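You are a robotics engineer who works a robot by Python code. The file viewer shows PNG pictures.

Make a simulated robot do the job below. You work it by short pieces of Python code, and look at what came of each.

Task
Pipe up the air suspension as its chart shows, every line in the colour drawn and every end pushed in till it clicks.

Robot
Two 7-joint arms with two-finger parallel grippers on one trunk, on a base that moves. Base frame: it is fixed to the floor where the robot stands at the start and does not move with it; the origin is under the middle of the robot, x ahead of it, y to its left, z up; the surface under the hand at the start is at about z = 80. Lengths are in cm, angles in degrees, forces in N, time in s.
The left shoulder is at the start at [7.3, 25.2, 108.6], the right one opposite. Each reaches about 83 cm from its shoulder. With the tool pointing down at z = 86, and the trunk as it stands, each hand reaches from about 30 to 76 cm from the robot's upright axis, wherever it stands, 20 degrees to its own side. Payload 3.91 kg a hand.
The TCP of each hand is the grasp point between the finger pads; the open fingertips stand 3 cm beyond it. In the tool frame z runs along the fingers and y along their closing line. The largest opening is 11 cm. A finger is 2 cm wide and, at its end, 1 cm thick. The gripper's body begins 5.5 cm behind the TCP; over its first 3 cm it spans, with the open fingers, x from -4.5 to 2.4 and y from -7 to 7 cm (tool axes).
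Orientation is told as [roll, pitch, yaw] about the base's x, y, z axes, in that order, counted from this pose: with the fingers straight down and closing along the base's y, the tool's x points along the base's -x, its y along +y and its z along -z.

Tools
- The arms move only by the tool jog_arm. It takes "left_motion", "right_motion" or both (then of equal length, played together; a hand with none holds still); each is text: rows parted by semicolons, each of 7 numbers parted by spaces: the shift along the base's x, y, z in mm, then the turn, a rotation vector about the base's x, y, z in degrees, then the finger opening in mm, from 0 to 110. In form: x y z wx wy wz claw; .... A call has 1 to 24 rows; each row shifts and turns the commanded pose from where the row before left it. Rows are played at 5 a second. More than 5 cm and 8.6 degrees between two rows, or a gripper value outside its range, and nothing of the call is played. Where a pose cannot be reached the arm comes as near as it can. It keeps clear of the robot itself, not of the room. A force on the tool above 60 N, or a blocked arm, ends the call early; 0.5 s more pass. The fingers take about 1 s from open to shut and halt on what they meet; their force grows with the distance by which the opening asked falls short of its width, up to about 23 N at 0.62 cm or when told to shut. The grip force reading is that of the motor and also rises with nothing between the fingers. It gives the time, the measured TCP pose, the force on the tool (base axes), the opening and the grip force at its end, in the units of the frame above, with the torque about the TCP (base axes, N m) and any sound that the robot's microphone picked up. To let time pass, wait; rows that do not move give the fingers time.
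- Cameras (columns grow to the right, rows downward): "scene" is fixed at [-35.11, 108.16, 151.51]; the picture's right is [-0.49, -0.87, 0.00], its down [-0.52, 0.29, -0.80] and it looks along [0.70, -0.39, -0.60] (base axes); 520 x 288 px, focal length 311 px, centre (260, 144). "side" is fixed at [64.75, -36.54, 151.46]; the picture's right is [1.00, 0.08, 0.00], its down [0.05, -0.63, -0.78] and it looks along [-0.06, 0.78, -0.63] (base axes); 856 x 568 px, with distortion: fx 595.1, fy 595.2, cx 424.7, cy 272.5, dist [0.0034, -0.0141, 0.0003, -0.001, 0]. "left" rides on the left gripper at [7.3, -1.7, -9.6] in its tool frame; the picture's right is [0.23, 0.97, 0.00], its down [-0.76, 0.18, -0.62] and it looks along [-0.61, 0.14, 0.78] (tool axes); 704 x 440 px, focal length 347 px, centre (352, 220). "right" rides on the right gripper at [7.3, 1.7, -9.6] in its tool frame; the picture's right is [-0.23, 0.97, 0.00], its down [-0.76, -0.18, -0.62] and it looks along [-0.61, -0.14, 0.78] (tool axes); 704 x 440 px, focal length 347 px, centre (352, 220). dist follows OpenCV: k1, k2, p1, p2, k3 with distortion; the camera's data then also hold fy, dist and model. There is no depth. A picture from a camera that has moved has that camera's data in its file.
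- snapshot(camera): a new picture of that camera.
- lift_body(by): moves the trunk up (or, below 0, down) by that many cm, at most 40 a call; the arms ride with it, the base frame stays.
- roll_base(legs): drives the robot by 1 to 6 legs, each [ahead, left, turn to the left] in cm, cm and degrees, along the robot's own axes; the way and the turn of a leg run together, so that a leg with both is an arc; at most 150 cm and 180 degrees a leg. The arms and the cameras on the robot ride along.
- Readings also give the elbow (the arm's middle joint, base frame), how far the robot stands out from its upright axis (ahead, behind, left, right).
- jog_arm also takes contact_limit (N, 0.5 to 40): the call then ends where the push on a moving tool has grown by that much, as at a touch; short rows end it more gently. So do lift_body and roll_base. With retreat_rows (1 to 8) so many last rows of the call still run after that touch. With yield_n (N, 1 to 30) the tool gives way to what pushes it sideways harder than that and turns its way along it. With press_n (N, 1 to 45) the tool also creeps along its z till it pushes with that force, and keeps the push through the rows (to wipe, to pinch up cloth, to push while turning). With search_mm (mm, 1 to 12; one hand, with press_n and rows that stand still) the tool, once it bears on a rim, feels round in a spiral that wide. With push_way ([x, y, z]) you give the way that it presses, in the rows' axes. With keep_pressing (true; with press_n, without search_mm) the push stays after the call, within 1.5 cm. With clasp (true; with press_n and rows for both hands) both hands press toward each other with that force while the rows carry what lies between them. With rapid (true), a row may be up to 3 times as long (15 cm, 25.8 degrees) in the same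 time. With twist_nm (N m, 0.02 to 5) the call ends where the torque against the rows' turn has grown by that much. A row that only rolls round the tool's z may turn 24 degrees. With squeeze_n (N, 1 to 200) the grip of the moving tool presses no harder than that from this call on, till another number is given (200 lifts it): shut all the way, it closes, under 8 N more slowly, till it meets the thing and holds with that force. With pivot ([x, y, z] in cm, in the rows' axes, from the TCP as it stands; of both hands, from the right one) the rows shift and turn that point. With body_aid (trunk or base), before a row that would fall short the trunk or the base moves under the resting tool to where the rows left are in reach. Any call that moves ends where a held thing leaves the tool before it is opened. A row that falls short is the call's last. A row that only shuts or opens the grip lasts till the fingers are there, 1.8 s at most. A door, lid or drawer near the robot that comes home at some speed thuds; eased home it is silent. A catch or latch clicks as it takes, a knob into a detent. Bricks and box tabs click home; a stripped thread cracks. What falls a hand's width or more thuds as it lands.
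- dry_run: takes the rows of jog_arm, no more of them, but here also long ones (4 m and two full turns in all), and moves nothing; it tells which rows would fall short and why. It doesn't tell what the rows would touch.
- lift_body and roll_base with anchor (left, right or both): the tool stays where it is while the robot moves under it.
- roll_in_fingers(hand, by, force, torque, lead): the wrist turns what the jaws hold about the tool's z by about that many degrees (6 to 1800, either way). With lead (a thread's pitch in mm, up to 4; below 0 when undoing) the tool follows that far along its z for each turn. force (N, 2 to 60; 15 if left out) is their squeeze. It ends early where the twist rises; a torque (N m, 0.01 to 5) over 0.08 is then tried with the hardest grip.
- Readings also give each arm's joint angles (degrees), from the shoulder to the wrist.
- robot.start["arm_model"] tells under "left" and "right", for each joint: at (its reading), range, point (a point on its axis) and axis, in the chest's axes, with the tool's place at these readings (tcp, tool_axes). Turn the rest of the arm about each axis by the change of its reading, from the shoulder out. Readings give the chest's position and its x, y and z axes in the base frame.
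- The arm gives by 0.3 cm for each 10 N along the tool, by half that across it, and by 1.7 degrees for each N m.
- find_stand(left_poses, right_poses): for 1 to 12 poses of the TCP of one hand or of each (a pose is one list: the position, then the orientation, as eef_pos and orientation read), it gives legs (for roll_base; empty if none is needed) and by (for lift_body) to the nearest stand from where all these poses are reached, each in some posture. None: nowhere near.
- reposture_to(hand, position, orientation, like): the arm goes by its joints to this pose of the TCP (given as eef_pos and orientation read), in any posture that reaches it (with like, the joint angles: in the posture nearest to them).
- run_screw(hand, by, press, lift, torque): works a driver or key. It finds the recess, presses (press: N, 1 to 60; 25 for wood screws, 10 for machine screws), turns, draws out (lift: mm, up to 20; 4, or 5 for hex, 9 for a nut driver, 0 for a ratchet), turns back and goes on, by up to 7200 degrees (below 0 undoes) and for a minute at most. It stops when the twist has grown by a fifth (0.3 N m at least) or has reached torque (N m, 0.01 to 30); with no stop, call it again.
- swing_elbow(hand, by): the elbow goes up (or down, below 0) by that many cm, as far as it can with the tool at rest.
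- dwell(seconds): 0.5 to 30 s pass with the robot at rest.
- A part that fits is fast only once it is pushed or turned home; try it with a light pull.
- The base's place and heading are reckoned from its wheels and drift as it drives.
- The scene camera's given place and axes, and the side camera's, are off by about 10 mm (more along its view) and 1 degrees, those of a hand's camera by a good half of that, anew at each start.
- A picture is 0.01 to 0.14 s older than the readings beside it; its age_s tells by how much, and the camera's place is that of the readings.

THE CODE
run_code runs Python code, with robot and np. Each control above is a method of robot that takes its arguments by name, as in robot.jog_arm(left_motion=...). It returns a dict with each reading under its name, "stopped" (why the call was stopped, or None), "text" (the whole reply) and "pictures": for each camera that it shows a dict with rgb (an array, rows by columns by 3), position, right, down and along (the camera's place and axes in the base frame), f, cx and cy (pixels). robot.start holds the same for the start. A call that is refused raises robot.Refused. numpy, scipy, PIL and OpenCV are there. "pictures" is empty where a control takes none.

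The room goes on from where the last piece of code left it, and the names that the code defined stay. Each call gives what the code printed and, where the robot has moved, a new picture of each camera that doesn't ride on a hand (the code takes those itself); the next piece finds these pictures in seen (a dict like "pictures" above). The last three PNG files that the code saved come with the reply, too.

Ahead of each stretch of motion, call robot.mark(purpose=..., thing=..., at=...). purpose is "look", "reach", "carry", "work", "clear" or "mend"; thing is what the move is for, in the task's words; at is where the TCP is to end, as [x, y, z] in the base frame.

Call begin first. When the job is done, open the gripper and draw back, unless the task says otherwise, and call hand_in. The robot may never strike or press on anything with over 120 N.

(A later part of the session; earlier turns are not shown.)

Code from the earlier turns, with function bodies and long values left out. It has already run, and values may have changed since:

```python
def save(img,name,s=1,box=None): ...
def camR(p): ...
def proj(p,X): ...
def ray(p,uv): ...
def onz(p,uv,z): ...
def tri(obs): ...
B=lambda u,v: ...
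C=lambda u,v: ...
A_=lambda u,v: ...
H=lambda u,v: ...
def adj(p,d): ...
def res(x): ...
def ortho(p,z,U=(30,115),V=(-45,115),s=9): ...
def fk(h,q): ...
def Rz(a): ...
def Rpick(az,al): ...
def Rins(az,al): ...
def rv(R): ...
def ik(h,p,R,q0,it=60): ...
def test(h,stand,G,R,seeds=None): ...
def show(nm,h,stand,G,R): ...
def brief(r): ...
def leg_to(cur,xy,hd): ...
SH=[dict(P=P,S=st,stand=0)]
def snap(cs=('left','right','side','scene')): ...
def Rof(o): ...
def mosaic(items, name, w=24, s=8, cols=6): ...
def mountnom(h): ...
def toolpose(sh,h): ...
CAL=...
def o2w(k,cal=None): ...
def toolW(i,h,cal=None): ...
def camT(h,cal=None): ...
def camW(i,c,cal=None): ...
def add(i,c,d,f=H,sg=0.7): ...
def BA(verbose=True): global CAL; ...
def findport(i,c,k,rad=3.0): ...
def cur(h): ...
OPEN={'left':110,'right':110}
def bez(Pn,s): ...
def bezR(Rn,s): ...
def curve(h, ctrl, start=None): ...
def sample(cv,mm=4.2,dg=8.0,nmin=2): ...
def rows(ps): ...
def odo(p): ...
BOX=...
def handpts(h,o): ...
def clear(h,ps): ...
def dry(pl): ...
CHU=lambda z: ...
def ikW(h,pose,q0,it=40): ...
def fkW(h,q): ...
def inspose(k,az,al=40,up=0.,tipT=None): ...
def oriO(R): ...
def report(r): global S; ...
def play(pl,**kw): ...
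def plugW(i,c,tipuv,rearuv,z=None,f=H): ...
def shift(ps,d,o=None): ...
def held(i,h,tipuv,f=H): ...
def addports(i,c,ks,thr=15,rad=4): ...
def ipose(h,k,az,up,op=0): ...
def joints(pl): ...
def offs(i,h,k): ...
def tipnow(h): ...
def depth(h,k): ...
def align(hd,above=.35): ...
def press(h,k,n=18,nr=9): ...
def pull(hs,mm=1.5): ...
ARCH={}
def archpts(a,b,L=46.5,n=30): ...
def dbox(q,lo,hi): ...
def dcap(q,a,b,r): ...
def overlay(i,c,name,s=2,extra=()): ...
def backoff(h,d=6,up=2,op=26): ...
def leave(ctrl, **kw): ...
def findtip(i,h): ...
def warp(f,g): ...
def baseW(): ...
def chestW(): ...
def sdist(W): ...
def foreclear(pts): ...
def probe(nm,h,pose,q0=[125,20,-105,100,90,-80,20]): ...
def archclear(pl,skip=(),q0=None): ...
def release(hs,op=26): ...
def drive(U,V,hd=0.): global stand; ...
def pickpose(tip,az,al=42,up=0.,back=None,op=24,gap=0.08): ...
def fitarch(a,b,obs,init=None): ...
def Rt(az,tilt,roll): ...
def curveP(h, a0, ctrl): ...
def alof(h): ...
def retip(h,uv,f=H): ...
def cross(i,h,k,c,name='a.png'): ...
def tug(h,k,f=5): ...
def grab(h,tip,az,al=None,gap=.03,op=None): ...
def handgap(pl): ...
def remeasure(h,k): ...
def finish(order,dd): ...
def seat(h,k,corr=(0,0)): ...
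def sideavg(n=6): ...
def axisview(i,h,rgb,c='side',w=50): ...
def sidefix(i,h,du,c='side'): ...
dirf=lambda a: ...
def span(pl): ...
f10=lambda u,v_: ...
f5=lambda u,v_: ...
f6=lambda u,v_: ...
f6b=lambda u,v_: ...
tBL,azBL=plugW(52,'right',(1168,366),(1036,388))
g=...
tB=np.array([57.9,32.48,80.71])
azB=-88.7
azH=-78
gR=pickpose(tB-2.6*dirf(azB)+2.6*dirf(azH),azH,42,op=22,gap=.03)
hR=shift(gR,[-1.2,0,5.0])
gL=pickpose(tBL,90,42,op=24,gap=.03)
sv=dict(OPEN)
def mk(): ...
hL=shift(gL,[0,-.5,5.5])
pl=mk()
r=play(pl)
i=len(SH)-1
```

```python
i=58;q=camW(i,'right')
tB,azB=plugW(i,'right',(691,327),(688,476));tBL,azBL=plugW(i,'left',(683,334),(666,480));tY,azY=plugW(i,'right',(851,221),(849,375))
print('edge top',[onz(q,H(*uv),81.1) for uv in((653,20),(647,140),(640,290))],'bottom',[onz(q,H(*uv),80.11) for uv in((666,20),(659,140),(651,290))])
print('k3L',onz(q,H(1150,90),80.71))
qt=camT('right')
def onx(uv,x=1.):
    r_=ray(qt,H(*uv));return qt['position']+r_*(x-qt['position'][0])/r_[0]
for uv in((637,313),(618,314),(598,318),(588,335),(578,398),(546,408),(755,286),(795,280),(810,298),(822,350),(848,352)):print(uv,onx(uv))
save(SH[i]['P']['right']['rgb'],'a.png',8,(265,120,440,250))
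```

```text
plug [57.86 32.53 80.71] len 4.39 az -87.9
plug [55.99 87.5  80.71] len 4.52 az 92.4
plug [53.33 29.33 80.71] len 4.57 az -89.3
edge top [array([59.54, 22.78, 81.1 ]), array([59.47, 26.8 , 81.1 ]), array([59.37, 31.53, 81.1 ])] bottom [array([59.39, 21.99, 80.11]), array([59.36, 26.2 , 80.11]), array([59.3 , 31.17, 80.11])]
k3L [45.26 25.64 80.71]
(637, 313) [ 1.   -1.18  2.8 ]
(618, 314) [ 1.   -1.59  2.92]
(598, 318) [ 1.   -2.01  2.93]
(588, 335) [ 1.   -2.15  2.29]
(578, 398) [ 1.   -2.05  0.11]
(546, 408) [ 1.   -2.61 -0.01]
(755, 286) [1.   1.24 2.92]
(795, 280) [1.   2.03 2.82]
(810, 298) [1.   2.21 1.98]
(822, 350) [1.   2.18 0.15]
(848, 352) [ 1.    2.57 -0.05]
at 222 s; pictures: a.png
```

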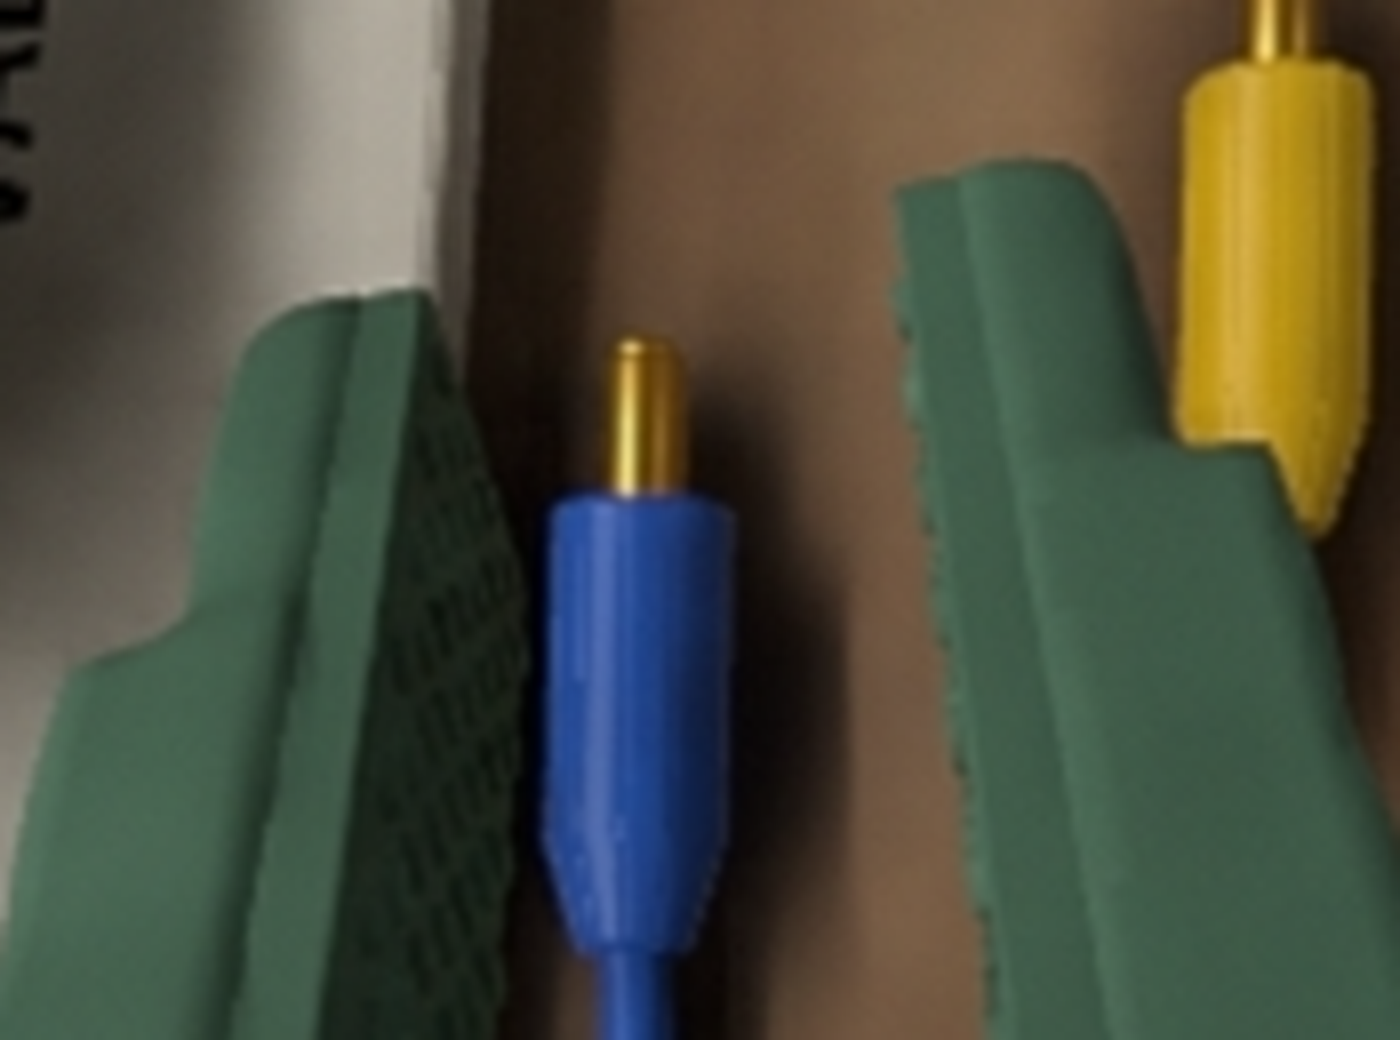

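```python
print('vG seen',onz(q,H(309,146),CAL['X']['vG'][2]),CAL['X']['vG'],toolW(i,'right')[0],cur('right')[0])
R_=Rpick(azH,42);ctr=tB-2.6*dirf(azB);inn=R_@np.array([-.95,-1.1,3]);print(ctr,inn)
def wp(u,z,o=22): return np.array([u,ctr[1]+.15,z])-inn,R_,o
c0=cur('right')
W_=[wp(58.36,81.55),wp(58.22,81.2),wp(57.85,80.88),wp(57.55,80.5),wp(57.42,80.17)]
psR=sample({'right':curve('right',[shift(W_[0],[-.3,0,2]),shift(W_[0],[0,0,.8]),W_[0]])},mm=1.3)['right']+W_[1:]
gL=pickpose(tBL,azBL,42,op=24,gap=.05);hgt=cur('left')[0][2]-gL[0][2]
fL=curve('left',[shift(gL,[0,0,hgt*.6]),shift(gL,[0,0,hgt*.25]),gL]);n=len(psR)-1
psL=[fL(1-(1-j/n)**1.5) for j in range(n+1)]
pl={'left':psL,'right':psR}
r=dry(pl);archclear(pl);handgap(pl);print([np.round(p[0],2) for p in psR])
```

```text
vG seen [66.76 29.53 85.84] [66.78 29.51 85.84] [56.06 36.64 88.17] [55.96 36.61 88.18]
[57.77 35.13 80.71] [ 1.41 -1.33 -2.71]
left 9 rows {'fing': (0.1, 'table', 9), 'body': (3.2, 'table', 9), 'cam': (13.7, 'table', 9), 'wrist': (5.1, 'FL', 9)}
right 9 rows {'fing': (0.1, 'table', 9), 'body': (0.9, 'dryer', 6), 'cam': (10.8, 'dryer', 9), 'wrist': (6.2, 'dryer', 6)}
every row is in reach
left q [ 131   19 -126  107   88 -104   -2] margin (9, 0) q2max 20 err 0.0 fore (7.5, 'FL', 9) {}
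right q [ 131   23 -126  116   76 -104   -9] margin (9, 0) q2max 25 err 0.0 fore (9.3, 'dryer', 9) {'A2': (3.9, 'body', 5), 'A3': (4.9, 'body', 4)}
gap between arms [8, 8, 8, 8, 8, 8, 8, 8, 8, 8]
[array([55.96, 36.61, 88.18]), array([56.14, 36.61, 87.67]), array([56.45, 36.61, 86.73]), array([56.72, 36.61, 85.78]), array([56.91, 36.61, 84.81]), array([56.95, 36.61, 84.26]), array([56.81, 36.61, 83.91]), array([56.44, 36.61, 83.59]), array([56.14, 36.61, 83.21]), array([56.01, 36.61, 82.88])]
at 222 s; pictures: scene, side
```

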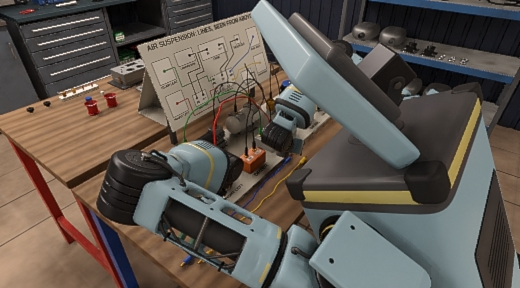

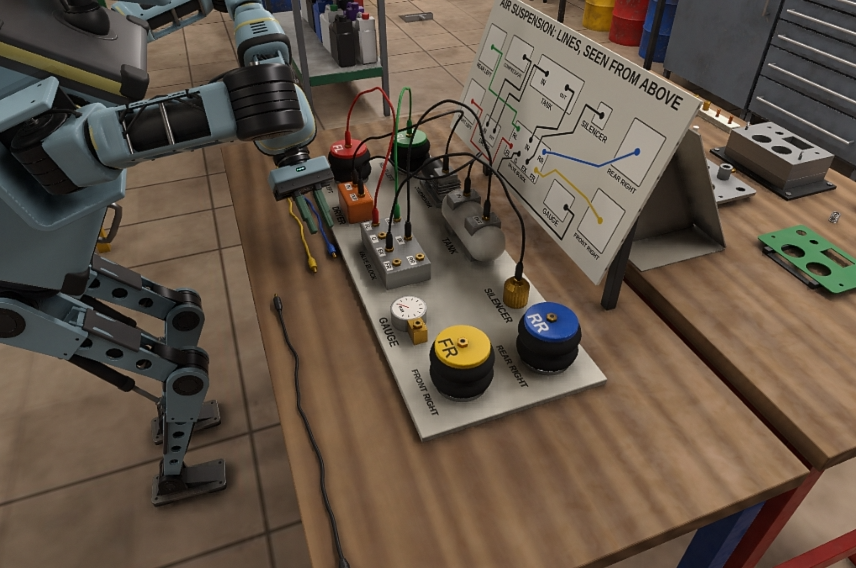

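```python
st=(toolW(i,'right')[0],c0[1],22.)
psR=sample({'right':curve('right',[shift(W_[0],[-.3,0,2]),shift(W_[0],[0,0,.8]),W_[0]],start=st)},mm=1.3)['right']+W_[1:];n=len(psR)-1
psL=[fL(1-(1-j/n)**1.5) for j in range(n+1)]
robot.mark(purpose='reach',thing='ends of the blue line',at=odo(W_[-1][0]))
r=play({'left':psL,'right':psR},contact_limit=7)
snap(['left','right']);i=len(SH)-1
save(SH[i]['P']['left']['rgb'],'a.png',2);save(SH[i]['P']['right']['rgb'],'b.png',2)
```

```text
t 225.6 stopped: stopped in row 8 (right hand): the force on the tool changed by as much as was asked; the commanded pose now lies on the row's line, as far along as the tool got ["left joints allow a turn about the tool's z of: [170.0, -170.0]", "right joints allow a turn about the tool's z of: [180.0, -160.0]", "stopped in row 8 (right hand): the force on the tool changed by as much as was asked; the commanded pose now lies on the row's line, as far along as the tool got"]
  left [56.06 83.43 83.18] F [-0.45 -0.02  0.6 ] w 2.49 g 0.1 q [ 133   18 -127  107   90 -103   -2]
  right [56.4  36.75 83.74] F [-0.5   0.11 -0.2 ] w 2.22 g 0.1 q [ 134   22 -128  116   78 -103  -10]
shot 59
at 226 s; pictures: scene, side, a.png, b.png
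```

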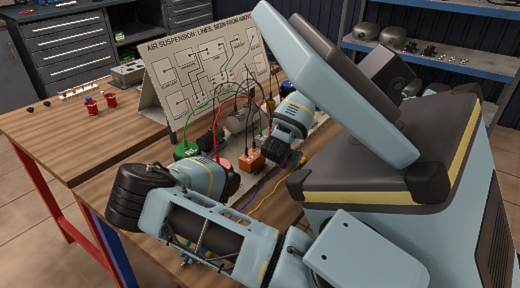

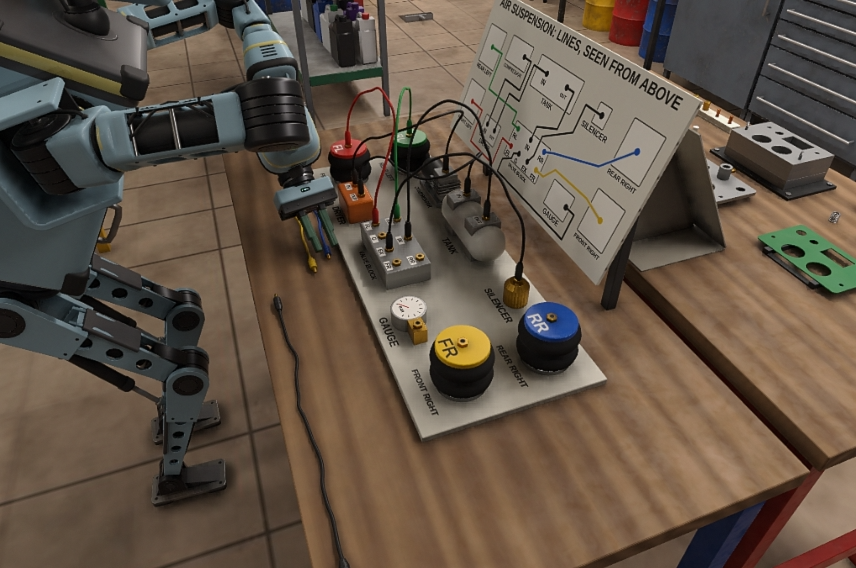

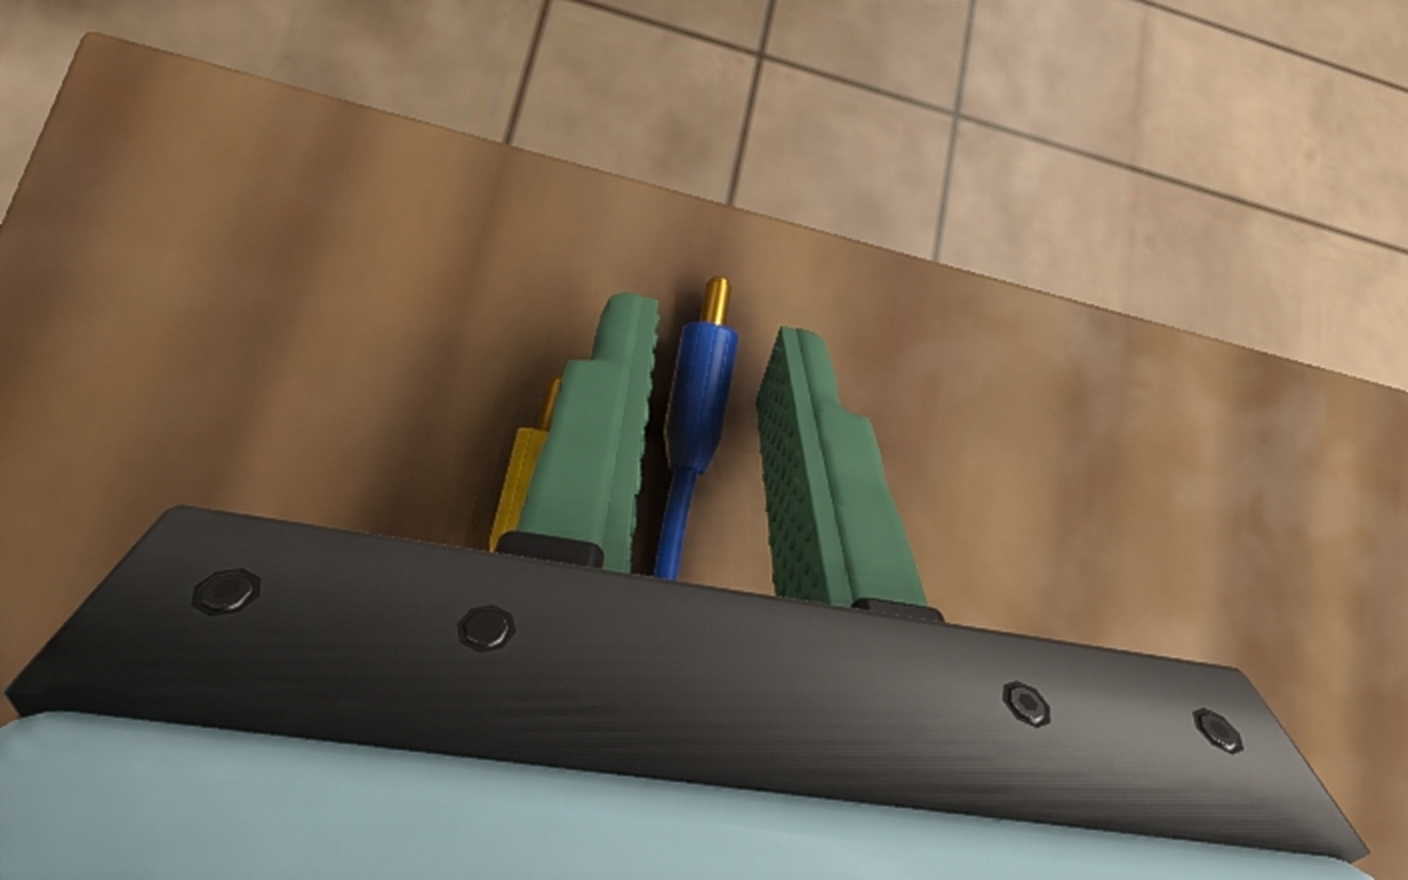

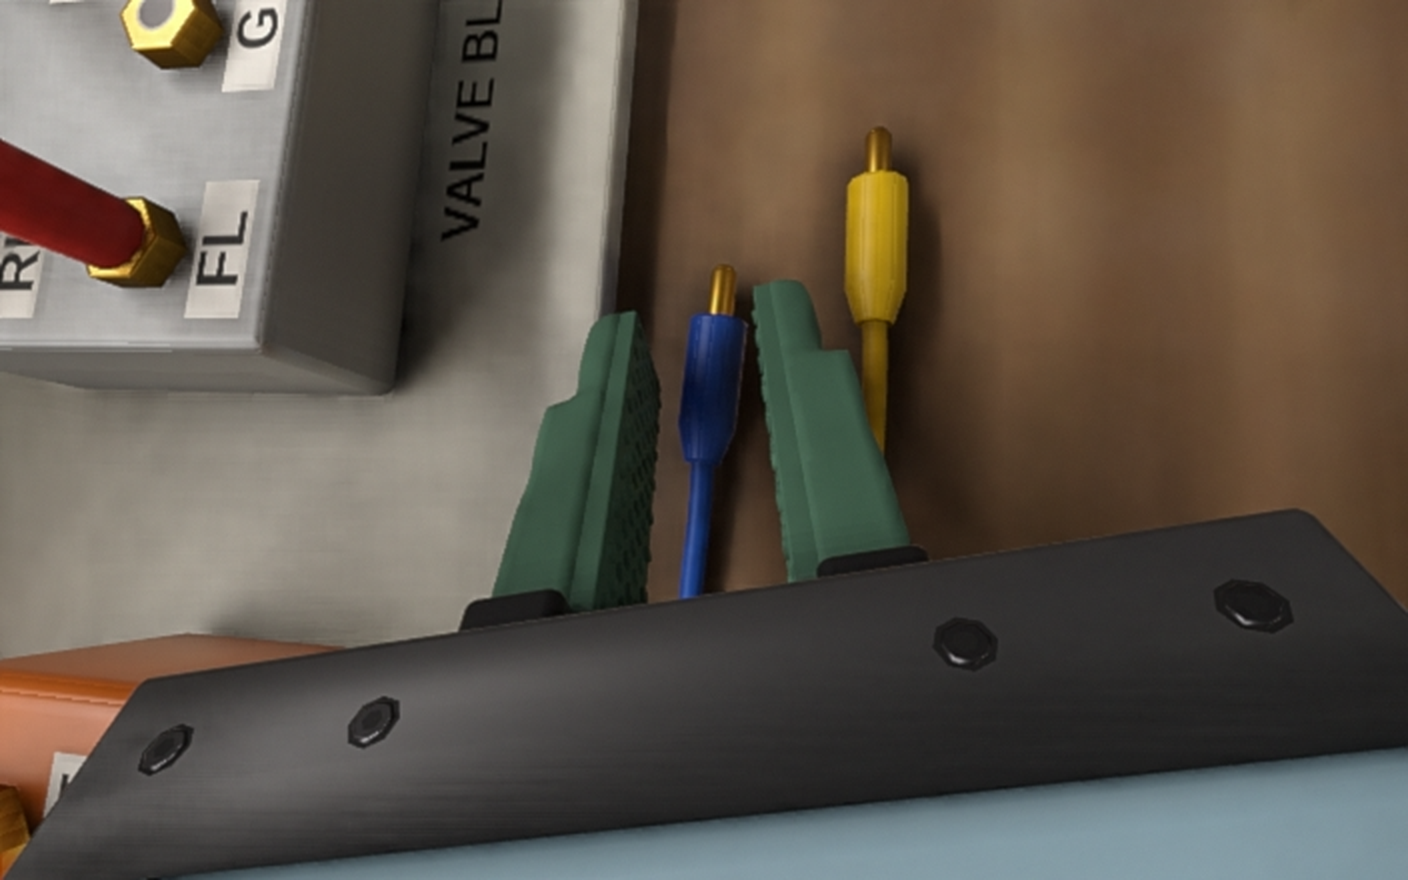

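```python
i=59
tB,azB=plugW(i,'right',(724,267),(703,459));tBL,azBL=plugW(i,'left',(719,279),(686,470));tY,azY=plugW(i,'right',(879,129),(875,321))
print(toolW(i,'right')[0],cur('right')[0],toolW(i,'left')[0],cur('left')[0])
for a in(-78,-82,-85,-88):
    g=pickpose(tB-2.6*dirf(azB)+2.6*dirf(a),a,42,op=22,gap=.05);print(a,np.round(g[0],2),clear('right',[g]),(g[0]+g[1]@np.array([-.95,-2.1,3])))
```

```text
plug [56.75 32.53 80.71] len 4.41 az -92.9
plug [55.86 87.52 80.71] len 4.5 az 92.1
plug [53.39 29.28 80.71] len 4.49 az -89.8
[56.45 36.68 83.69] [56.4  36.75 83.74] [56.05 83.42 83.19] [56.06 83.43 83.18]
-78 [56.55 36.68 82.87] {'fing': (0.1, 'table', 0), 'body': (1.1, 'dryer', 0), 'cam': (10.4, 'dryer', 0), 'wrist': (5.9, 'dryer', 0)} [58.94 35.56 80.16]
-82 [56.66 36.7  82.87] {'fing': (0.1, 'table', 0), 'body': (0.6, 'dryer', 0), 'cam': (10.1, 'dryer', 0), 'wrist': (5.2, 'dryer', 0)} [58.96 35.42 80.16]
-85 [56.74 36.71 82.87] {'fing': (0.1, 'table', 0), 'body': (0.2, 'dryer', 0), 'cam': (9.9, 'dryer', 0), 'wrist': (4.6, 'dryer', 0)} [58.97 35.31 80.16]
-88 [56.83 36.72 82.87] {'fing': (0.1, 'table', 0), 'body': (-0.2, 'dryer', 0), 'cam': (9.8, 'dryer', 0), 'wrist': (4.1, 'dryer', 0)} [58.98 35.2  80.16]
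at 226 s; pictures: none, as the robot has not moved
```

```python
azH=-79
gR=shift(pickpose(tB-2.6*dirf(azB)+2.6*dirf(azH),azH,42,op=22,gap=.04),[-.2,0,0]);gL=shift(pickpose(tBL,azBL,42,op=24,gap=.04),[.05,0,0])
pl={}
for h,g in(('left',gL),('right',gR)):
    c=cur(h);st=(toolW(i,h)[0],c[1],c[2]);f=curve(h,[g],start=st);pl[h]=[st,f(.6),g,g,shift(g,[0,0,0],0)]
robot.mark(purpose='reach',thing='ends of the blue line',at=odo(gR[0]))
r=play(pl)
snap(['left','right']);i=len(SH)-1
save(SH[i]['P']['left']['rgb'],'a.png',2);save(SH[i]['P']['right']['rgb'],'b.png',2)
```

```text
t 227.1 stopped: None ["left joints allow a turn about the tool's z of: [170.0, -170.0]", "right joints allow a turn about the tool's z of: [180.0, -160.0]"]
  left [56.2  83.23 82.82] F [-0.89  0.72 -0.3 ] w 1.16 g 22.4 q [ 132   17 -127  106   90 -103   -2]
  right [56.2  36.61 83.08] F [-0.4   0.83  0.2 ] w 1.13 g 22.9 q [ 133   22 -128  115   78 -103  -10]
shot 60
at 227 s; pictures: scene, side, a.png, b.png
```

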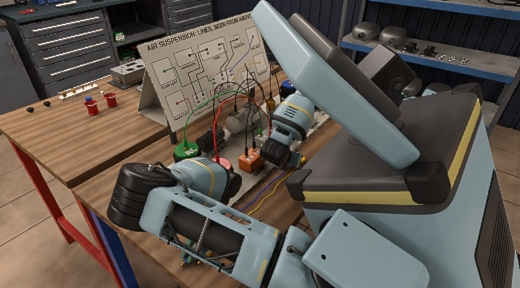

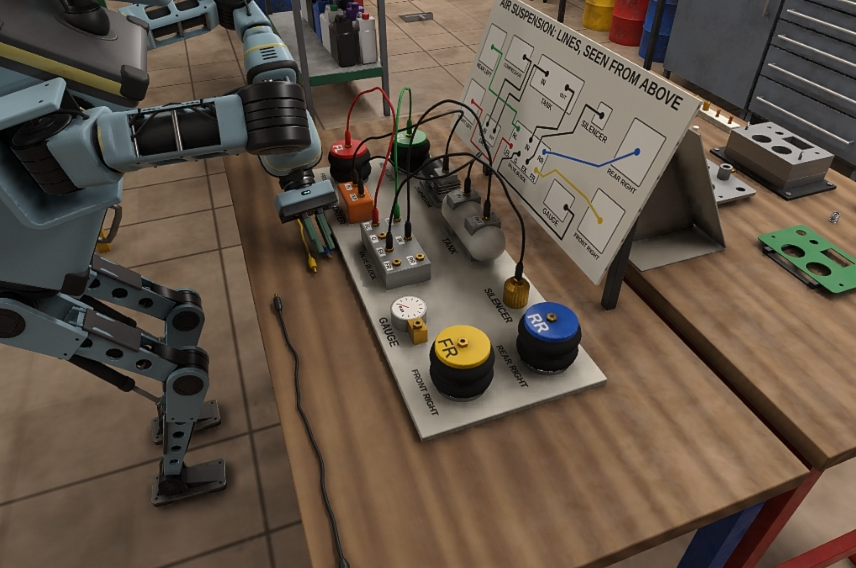

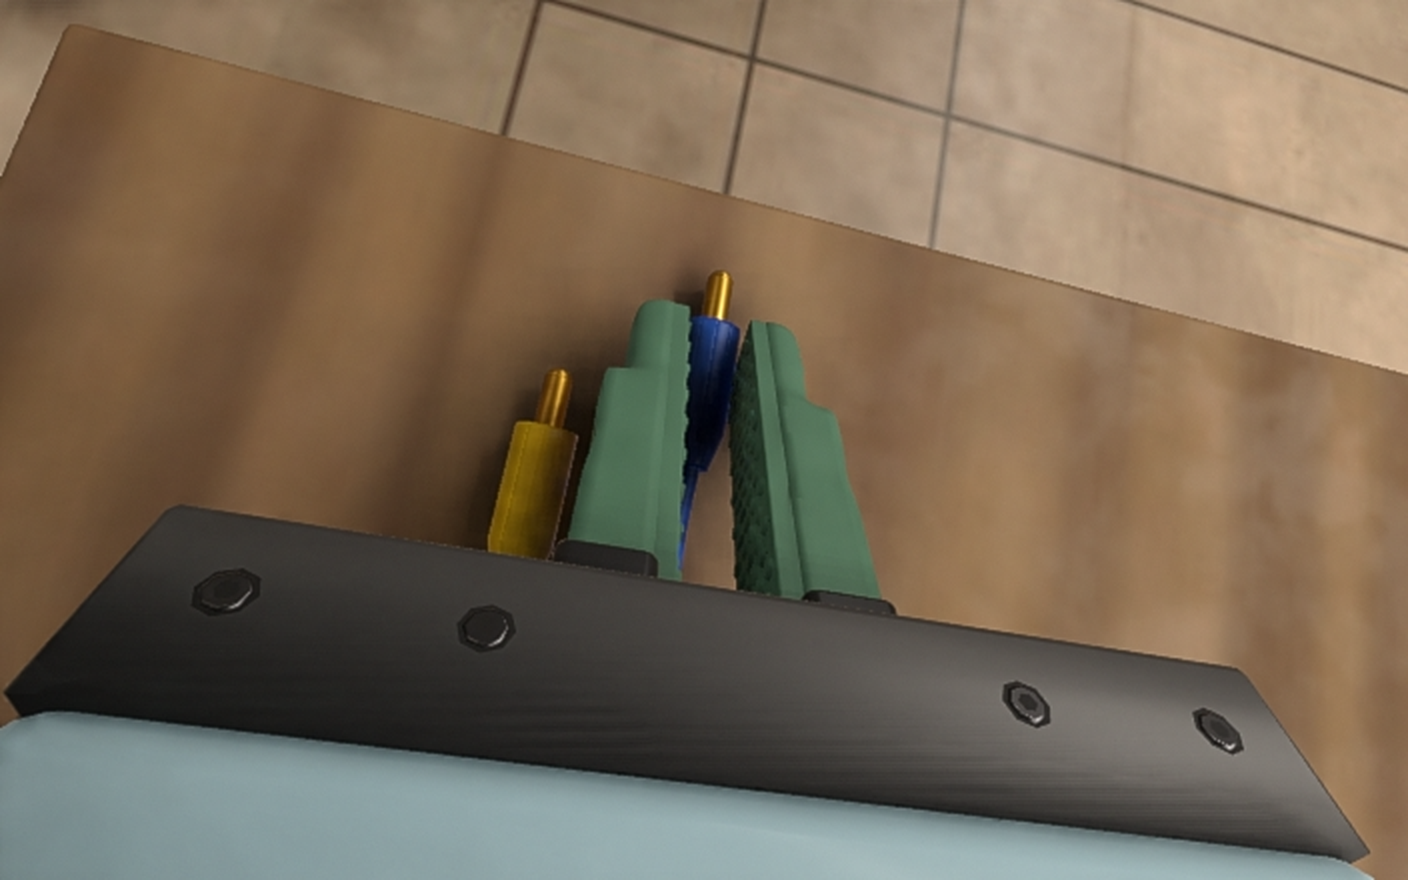

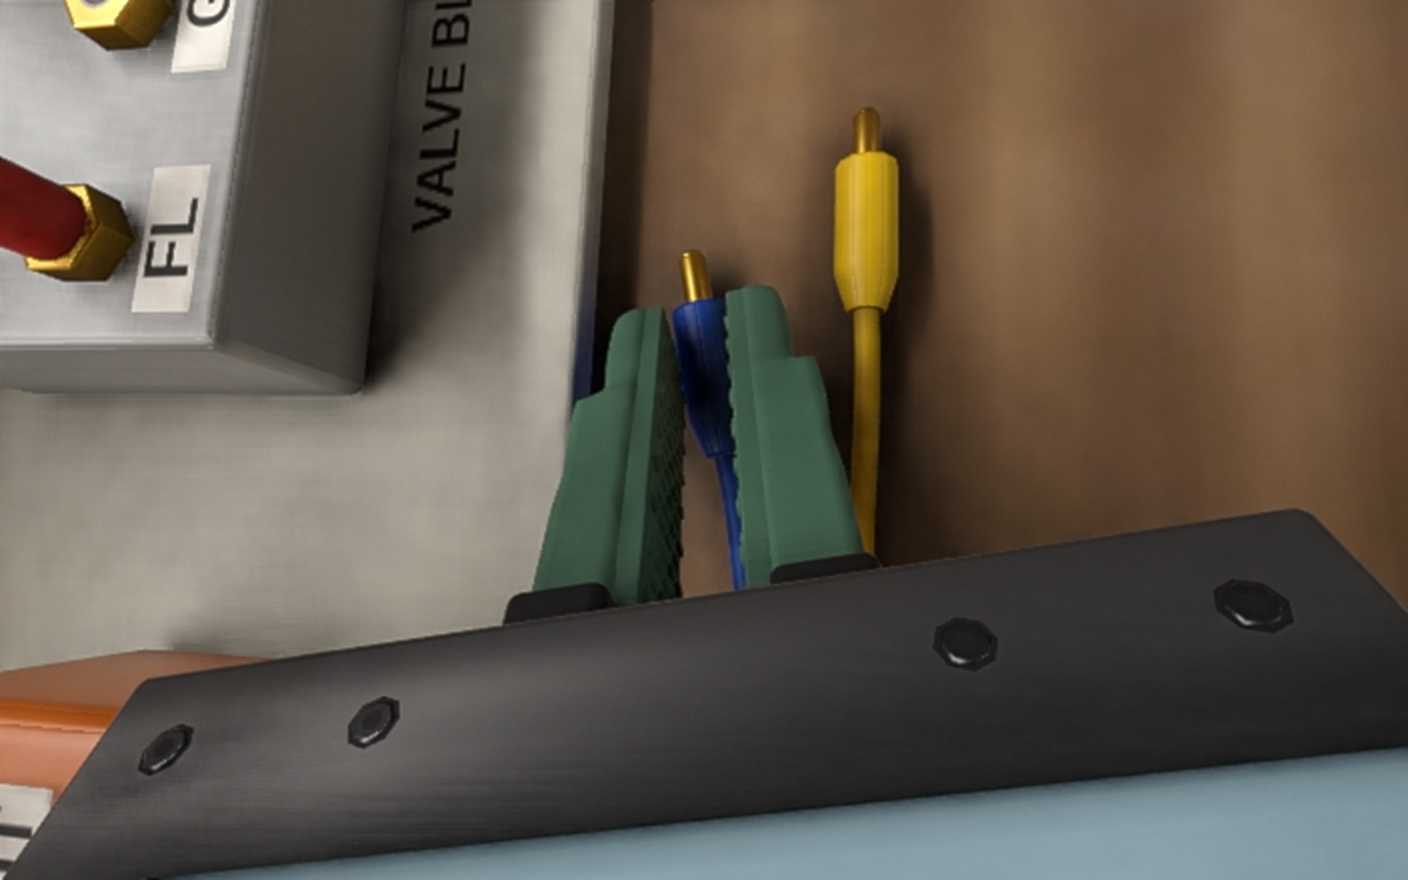

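```python
held(60,'left',(721,272));held(60,'right',(692,252))
tYL,azYL=plugW(60,'left',(559,371),(520,560));tYL=np.array([53.2,84.45,80.71]);azYL=88.
print(baseW())
b0=np.array(baseW()[:2]) if not isinstance(baseW(),tuple) else np.array(baseW()[0])[:2]
for V0 in(28,33,38):
    FUT=np.array([11.5-b0[0],V0-b0[1],0]);print('--- V0',V0)
    for az in(0,15,30):probe(f'vRR {az}','left',ipose('left','vRR',az,-1.4),[110,20,-80,100,50,-80,50])
    for az in(-15,0,15):probe(f'RR {az}','right',ipose('right','RR',az,-1.4),[110,20,-80,100,50,-80,50])
    probe('yelL','left',pickpose(tYL,azYL),[131,19,-126,107,88,-104,0]);probe('yelR','right',pickpose(tY,azY),[131,19,-126,107,88,-104,0])
    for az in(-15,0):probe(f'vFR {az}','left',ipose('left','vFR',az,-1.4),[110,20,-80,100,50,-80,50])
    for az in(-20,0):probe(f'FR {az}','right',ipose('right','FR',az,-1.4),[110,20,-80,100,50,-80,50])
FUT=np.zeros(3)
```

```text
held left [ 1.18 -0.02  4.53] [0.66 0.   0.75]
held right [ 1.2  -0.01  4.73] [0.67 0.   0.75]
plug [53.09 84.29 80.71] len 3.99 az 91.8
(array([11.5 , 61.06]), np.float64(0.07859366949610325))
--- V0 28
vRR 0      l [113   2 -91  90  41 -88  89] err 0.0 marg 25 elb [ 52.  51. 104.] fore (11.7, 'dryer') (5.5, 'body', 'valve')
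vRR 15     l [117  -5 -95  81  46 -93 102] err 0.0 marg 18 elb [ 52.  47. 106.] fore (12.3, 'valve') (5.5, 'body', 'valve')
vRR 30     l [119 -12 -98  69  52 -98 112] err 0.0 marg 11 elb [ 51.  43. 107.] fore (12.3, 'valve') (4.7, 'cam', 'gauge')
RR -15     r [106  46 -72  90  45 -75  59] err 0.0 marg 40 elb [ 44. -19. 103.] fore (8.6, 'FR') (2.8, 'cam', 'FR')
RR 0       r [103  50 -67  90  53 -66  40] err 0.0 marg 49 elb [ 42. -21. 102.] fore (9.0, 'FR') (2.8, 'cam', 'FR')
RR 15      r [101  52 -63  87  65 -60  18] err 0.0 marg 55 elb [ 41. -22. 102.] fore (9.6, 'FR') (2.8, 'cam', 'FR')
yelL       l [ 102   76  -93  119   41 -107  -48] err 0.0 marg 8 elb [ 30.  85. 105.] fore (9.3, 'FL') (3.2, 'body', 'table')
yelR       r [ 120  -23 -115   63   97 -115   -5] err 2.6 marg 0 elb [ 49.  18. 107.] fore (7.9, 'dryer') (2.1, 'body', 'board')
vFR -15    l [111   9 -90 104  39 -84  82] err 0.0 marg 31 elb [ 52.  55. 103.] fore (10.4, 'FL') (6.1, 'body', 'valve')
vFR 0      l [116   2 -95  98  43 -91  98] err 0.0 marg 24 elb [ 53.  51. 106.] fore (13.3, 'FL') (7.3, 'body', 'valve')
FR -20     r [108  62 -78 124  44 -87  81] err 0.0 marg 20 elb [ 37. -25. 105.] fore (14.4, 'FR') (6.5, 'body', 'FR')
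FR 0       r [ 98  70 -67 124  51 -71  57] err 0.0 marg 20 elb [ 33. -28. 104.] fore (15.6, 'FR') (6.5, 'body', 'FR')
--- V0 33
vRR 0      l [112  -7 -90  80  40 -87  88] err 0.0 marg 16 elb [ 52.  51. 104.] fore (11.8, 'dryer') (5.5, 'body', 'valve')
vRR 15     l [115 -14 -93  69  44 -93  99] err 0.0 marg 9 elb [ 51.  47. 105.] fore (12.2, 'valve') (5.5, 'body', 'valve')
vRR 30     l [115 -23 -94  54  46 -98 106] err 0.0 marg 0 elb [ 49.  43. 105.] fore (12.2, 'valve') (4.7, 'cam', 'gauge')
RR -15     r [104  51 -69  88  47 -71  53] err 0.0 marg 44 elb [ 42. -16. 103.] fore (8.7, 'FR') (2.8, 'cam', 'FR')
RR 0       r [101  54 -64  87  57 -63  33] err 0.0 marg 52 elb [ 40. -18. 103.] fore (9.1, 'FR') (2.8, 'cam', 'FR')
RR 15      r [100  55 -61  82  71 -58   9] err 0.0 marg 57 elb [ 39. -18. 102.] fore (9.5, 'FR') (2.8, 'cam', 'FR')
yelL       l [ 111   70 -104  122   46 -111  -38] err 0.0 marg 4 elb [ 33.  88. 106.] fore (9.3, 'FL') (3.2, 'body', 'table')
yelR       r [ 124  -17 -118   76  101 -111    0] err 0.0 marg 4 elb [ 50.  20. 109.] fore (8.9, 'dryer') (2.1, 'body', 'board')
vFR -15    l [111   1 -90  95  39 -84  82] err 0.0 marg 24 elb [ 52.  55. 103.] fore (10.5, 'FL') (6.1, 'body', 'valve')
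vFR 0      l [115  -6 -94  89  43 -91  96] err 0.0 marg 17 elb [ 52.  52. 105.] fore (13.3, 'FL') (7.3, 'body', 'valve')
FR -20     r [102  69 -72 122  45 -81  74] err 0.0 marg 22 elb [ 33. -22. 105.] fore (14.8, 'FR') (6.5, 'body', 'FR')
FR 0       r [ 94  76 -64 121  55 -64  49] err 0.0 marg 23 elb [ 29. -24. 105.] fore (15.7, 'FR') (6.5, 'body', 'FR')
--- V0 38
vRR 0      l [111 -16 -89  67  38 -86  85] err 0.0 marg 7 elb [ 50.  51. 103.] fore (12.0, 'valve') (5.5, 'body', 'valve')
vRR 15     l [112 -23 -90  54  40 -91  94] err 2.9 marg 0 elb [ 48.  47. 104.] fore (11.8, 'valve') (5.5, 'body', 'valve')
vRR 30     l [112 -23 -89  38  40 -96 100] err 17.8 marg 0 elb [ 48.  47. 104.] fore (9.5, 'valve') (4.7, 'cam', 'gauge')
RR -15     r [103  54 -66  85  50 -68  46] err 0.0 marg 47 elb [ 40. -13. 103.] fore (8.8, 'FR') (2.8, 'cam', 'FR')
RR 0       r [100  57 -62  83  61 -60  25] err 0.0 marg 55 elb [ 39. -14. 103.] fore (9.2, 'FR') (2.8, 'cam', 'FR')
RR 15      r [ 99  58 -59  77  76 -58   0] err 0.0 marg 57 elb [ 38. -14. 103.] fore (9.4, 'FR') (2.8, 'cam', 'FR')
yelL       l [ 120   61 -115  123   54 -113  -27] err 0.0 marg 2 elb [ 38.  91. 107.] fore (9.3, 'FL') (3.2, 'body', 'table')
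yelR       r [ 127  -10 -120   87  101 -107    2] err 0.0 marg 8 elb [ 52.  21. 111.] fore (9.0, 'dryer') (2.1, 'body', 'board')
vFR -15    l [110  -8 -89  85  39 -83  80] err 0.0 marg 15 elb [ 51.  55. 103.] fore (11.0, 'FL') (6.1, 'body', 'valve')
vFR 0      l [113 -15 -92  77  41 -90  93] err 0.0 marg 8 elb [ 50.  52. 104.] fore (13.5, 'dryer') (7.3, 'body', 'valve')
FR -20     r [ 98  75 -67 119  48 -75  67] err 0.0 marg 25 elb [ 30. -19. 105.] fore (15.3, 'FR') (6.5, 'body', 'FR')
FR 0       r [ 92  82 -62 117  60 -58  41] err 0.0 marg 27 elb [ 26. -20. 106.] fore (15.7, 'FR') (6.5, 'body', 'FR')
at 227 s; pictures: none, as the robot has not moved
```

```python
CAL['X']['yelR']=np.array([53.38,29.3,80.71]) if False else CAL['X']['yelR']
V0=31.5;disp=np.array([0,V0-b0[1],0]);FUT=disp.copy()
for al in(46,50):
    probe(f'yelL {al}','left',pickpose(tYL,azYL,al),[131,19,-126,107,88,-104,0]);probe(f'yelR {al}','right',pickpose(tY,azY,al),[131,19,-126,107,88,-104,0])
    probe(f'yelL {al}','left',pickpose(tYL,azYL,al,up=5),[131,19,-126,107,88,-104,0]);probe(f'yelR {al}','right',pickpose(tY,azY,al,up=5),[131,19,-126,107,88,-104,0])
azL,azR=20,5
q0={'left':np.array([117,-10,-95,75,46,-93,102.]),'right':np.array([103,50,-67,90,53,-66,40.])}
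eL=ipose('left','vRR',azL,1.9);eR=ipose('right','RR',azR,1.9)
archclear({'left':[ipose('left','vRR',azL,u) for u in(6,4,1.9,-1.4)],'right':[ipose('right','RR',azR,u) for u in(6,4,1.9,-1.4)]},q0=q0)
sL=shift(eL,[-11,-2,6]);sR=shift(eR,[-17,-1,7])
probe('stage','left',sL,q0['left']);probe('stage','right',sR,q0['right']);print(sL[0],sR[0])
FUT=np.zeros(3)
sL0=shift(sL,-disp);sR0=shift(sR,-disp);cL=cur('left')[0];cR=cur('right')[0];print(sL0[0],sR0[0])
fL=curveP('left',(92,48,180),[(cL+[-1,-2,11],(90,46,175),0),(np.array([56,66,103.]),(50,25,90),0),(sL0[0],(azL,alof('left'),0),0)])
fR=curveP('right',(-79,48,-180),[(cR+[-3,0,11],(-80,46,-175),0),(np.array([55,29,104.]),(-35,25,-90),0),(sR0[0],(azR,alof('right'),0),0)])
pl=sample({'left':fL,'right':fR});r=dry(pl);archclear(pl);handgap(pl);span(pl)
```

```text
yelL 46    l [ 107   74  -97  121   47 -108  -43] err 0.0 marg 7 elb [ 31.  88. 105.] fore (10.1, 'FL') (3.8, 'body', 'table')
yelR 46    r [ 124  -17 -116   76  100 -109    0] err 0.0 marg 6 elb [ 50.  19. 109.] fore (9.5, 'dryer') (2.7, 'body', 'board')
yelL 46    l [ 116   75  -98  124   51 -113  -46] err 0.0 marg 2 elb [ 31.  88. 107.] fore (13.1, 'FL') (8.8, 'body', 'table')
yelR 46    r [ 132  -16 -114   79  106 -110   -1] err 0.0 marg 5 elb [ 50.  18. 113.] fore (13.5, 'dryer') (3.9, 'body', 'dryer')
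yelL 50    l [ 106   75  -94  121   49 -105  -45] err 0.0 marg 10 elb [ 30.  88. 105.] fore (11.0, 'FL') (4.4, 'body', 'table')
yelR 50    r [ 125  -14 -114   79  100 -106    1] err 0.0 marg 9 elb [ 51.  17. 110.] fore (10.2, 'dryer') (3.2, 'body', 'dryer')
yelL 50    l [ 114   77  -94  123   54 -110  -48] err 0.0 marg 5 elb [ 30.  88. 107.] fore (14.1, 'FL') (9.4, 'body', 'table')
yelR 50    r [ 132  -14 -112   82  106 -107    0] err 0.0 marg 8 elb [ 51.  17. 114.] fore (14.2, 'dryer') (4.3, 'body', 'dryer')
left q [118 -14 -97  69  49 -93 105] margin (9, 0) q2max 0 err 0.0 fore (12.6, 'valve', 3) {'A1': (4.3, 'fing', 0), 'A4': (0.3, 'body', 3)}
right q [102  54 -65  87  60 -61  28] margin (46, 0) q2max 54 err 0.0 fore (9.3, 'FR', 3) {}
stage      l [ 138  -17  -98   86   73 -100  121] err 0.0 marg 6 elb [ 49.  44. 118.] fore (25.0, 'valve') (17.5, 'body', 'gauge')
stage      r [105  79 -56 123  72 -74  39] err 0.0 marg 21 elb [ 28. -26. 108.] fore (23.2, 'table') (17.0, 'body', 'FR')
[58.21 18.01 97.92] [ 63.69  -6.35 103.03]
[58.21 47.58 97.92] [ 63.69  23.21 103.03]
left 19 rows {'fing': (0.1, 'table', 0), 'body': (3.1, 'table', 0), 'cam': (13.6, 'table', 0), 'wrist': (5.1, 'FL', 0)}
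right 19 rows {'fing': (0.3, 'table', 0), 'body': (1.4, 'dryer', 0), 'cam': (10.7, 'dryer', 0), 'wrist': (6.2, 'dryer', 0)}
left hand would fall short: row 17, 18, 19 (row 17: the arm would meet the robot's body; short by 1.0 cm and 4.0 degrees; no clear posture reaches the last pose from here; it does with the base 0.0 cm ahead and -10.0 to the left; with body_aid the robot looks for a place from which the rows are in reach)
left q [139 -17 -99  86  73 -99 121] margin (6, 19) q2max 18 err 0.0 fore (7.4, 'FL', 0) {'A3': (5.7, 'fing', 19)}
right q [114  80 -66 123  72 -72  40] margin (8, 5) q2max 80 err 0.0 fore (9.1, 'dryer', 0) {'A2': (4.6, 'body', 0), 'A4': (2.6, 'fing', 19), 'A3': (5.7, 'body', 0)}
gap between arms [8, 8, 8, 8, 8, 8, 9, 9, 9, 9, 9, 10, 10, 10, 10, 10, 9, 9, 8, 8]
span [46, 45, 44, 43, 41, 40, 39, 38, 36, 35, 34, 33, 32, 31, 30, 29, 28, 27, 26, 26]
at 227 s; pictures: scene, side
```

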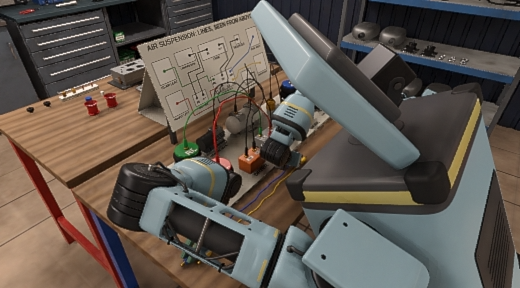

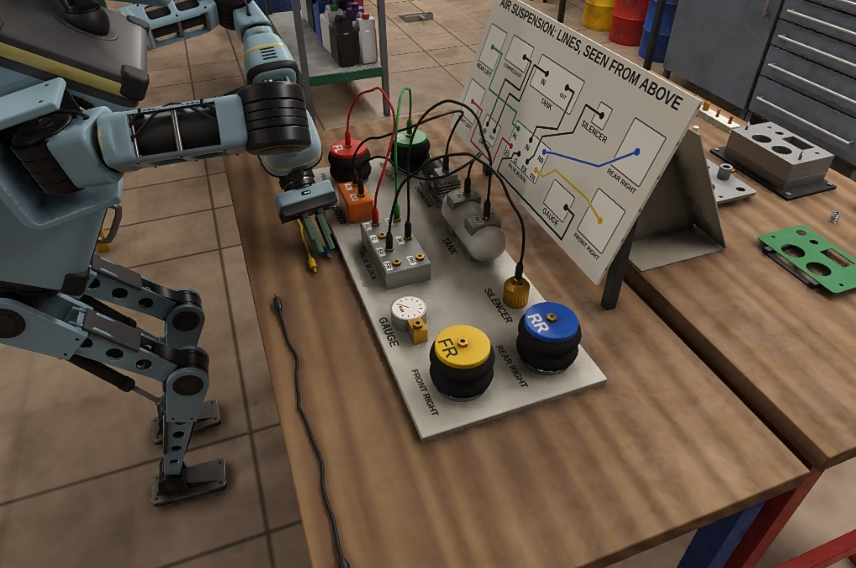

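```python
def qdry(pl,n=24):
    m=len(next(iter(pl.values())))-1;ii=np.unique(np.linspace(0,m,min(m,n)+1).round().astype(int));pl={h:[ps[j] for j in ii] for h,ps in pl.items()}
    return robot.dry_run(**{h+'_motion':'; '.join(rows(ps)) for h,ps in pl.items()})['text']
def blueplan(V0,azL,azR,dU=0,stL=(-10,0,6),azS=None):
    disp=np.array([dU,V0-b0[1],0]);azS=azL if azS is None else azS
    eL=ipose('left','vRR',azL,1.9);eR=ipose('right','RR',azR,1.9)
    sL0=shift(ipose('left','vRR',azS,1.9),np.array(stL)-disp);sR0=shift(eR,np.array([-19,-1,6])-disp)
    fL=curveP('left',(92,48,180),[(cL+[-1,-2,11],(90,46,175),0),(np.array([56,(cL[1]+sL0[0][1])/2,103.]),(50,25,90),0),(sL0[0],(azS,alof('left'),0),0)])
    fR=curveP('right',(-79,48,-180),[(cR+[-3,0,11],(-80,46,-175),0),(np.array([55,(cR[1]+sR0[0][1])/2,104.]),(-35,25,-90),0),(sR0[0],(azR,alof('right'),0),0)])
    pl=sample({'left':fL,'right':fR})
    ext={'left':[shift(eL,np.array(d)-disp) for d in([-4,-1,4],[0,0,0],[0,0,-3.3])],'right':[shift(eR,np.array(d)-disp) for d in([-6,0,5],[0,0,0],[0,0,-3.3])]}
    return pl,ext
for V0,azL in((31.5,20),(31.5,10),(31.5,0),(28,20),(28,10),(24,20),(20,20)):
    pl,ext=blueplan(V0,azL,5,azS=0,stL=(-10,1,6));n=len(pl['left'])-1
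    print(V0,azL,n,qdry({h:pl[h]+ext[h] for h in pl})[:260])
```

```text
31.5 20 18 left hand would fall short: row 19 (row 19: the arm would meet the robot's body; short by 1.2 cm and 3.0 degrees; no clear posture reaches the last pose from here; it does with the base -7.1 cm ahead and -7.1 to the left; with body_aid the robot looks for a pl
31.5 10 18 every row is in reach
31.5 0 18 every row is in reach
28 20 18 every row is in reach
28 10 18 every row is in reach
24 20 18 every row is in reach
20 20 18 every row is in reach
at 227 s; pictures: scene, side
```

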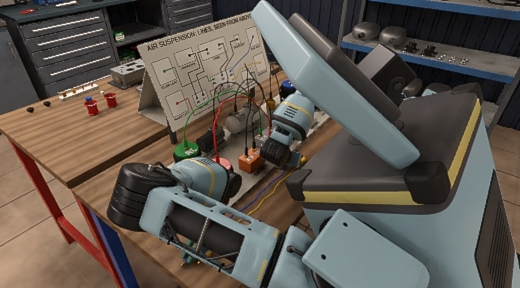

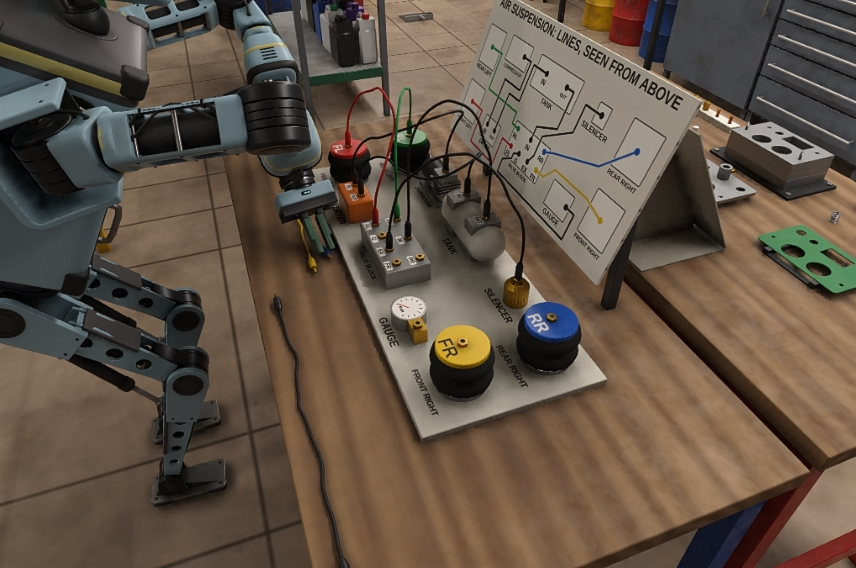

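```python
for V0 in(28,31.5,35,40):
  for dU in(0,-4):
    for al in(44,50):
        disp=np.array([dU,V0-b0[1],0])
        gl=shift(pickpose(tYL,azYL,al,op=0),-disp);gr=shift(pickpose(tY,azY,al,op=0),-disp)
        pl=sample({'left':curve('left',[shift(cur('left'),[0,0,4]),shift(gl,[0,0,4])]),'right':curve('right',[shift(cur('right'),[0,0,4]),shift(gr,[0,0,4])])})
        pl['left'].append(gl);pl['right'].append(gr)
        print(V0,dU,al,len(pl['left'])-1,qdry(pl)[:170])
```

```text
28 0 44 10 right hand would fall short: row 8, 9 (row 8: the arm would meet the robot's body; short by 3.9 cm and 1.0 degrees; no clear posture reaches the last pose from here; it d
28 0 50 10 right hand would fall short: row 9 (row 9: the arm would meet the robot's body; short by 2.1 cm and 1.0 degrees; no clear posture reaches the last pose from here; it does
28 -4 44 10 right hand would fall short: row 8, 9 (row 8: the arm would meet the robot's body; short by 3.9 cm and 1.0 degrees; no clear posture reaches the last pose from here; it d
28 -4 50 10 right hand would fall short: row 8, 9 (row 8: the arm would meet the robot's body; short by 1.6 cm and 1.0 degrees; no clear posture reaches the last pose from here; it d
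31.5 0 44 9 right hand would fall short: row 8 (row 8: the arm would meet the robot's body; short by 2.1 cm and 1.0 degrees; no clear posture reaches the last pose from here; it does
31.5 0 50 9 every row is in reach
31.5 -4 44 9 right hand would fall short: row 8 (row 8: the arm would meet the robot's body; short by 1.9 cm and 1.0 degrees; no clear posture reaches the last pose from here; it does
31.5 -4 50 9 every row is in reach
35 0 44 8 every row is in reach
35 0 50 8 every row is in reach
35 -4 44 8 every row is in reach
35 -4 50 8 every row is in reach
40 0 44 7 every row is in reach
40 0 50 7 every row is in reach
40 -4 44 7 every row is in reach
40 -4 50 7 every row is in reach
at 227 s; pictures: scene, side
```

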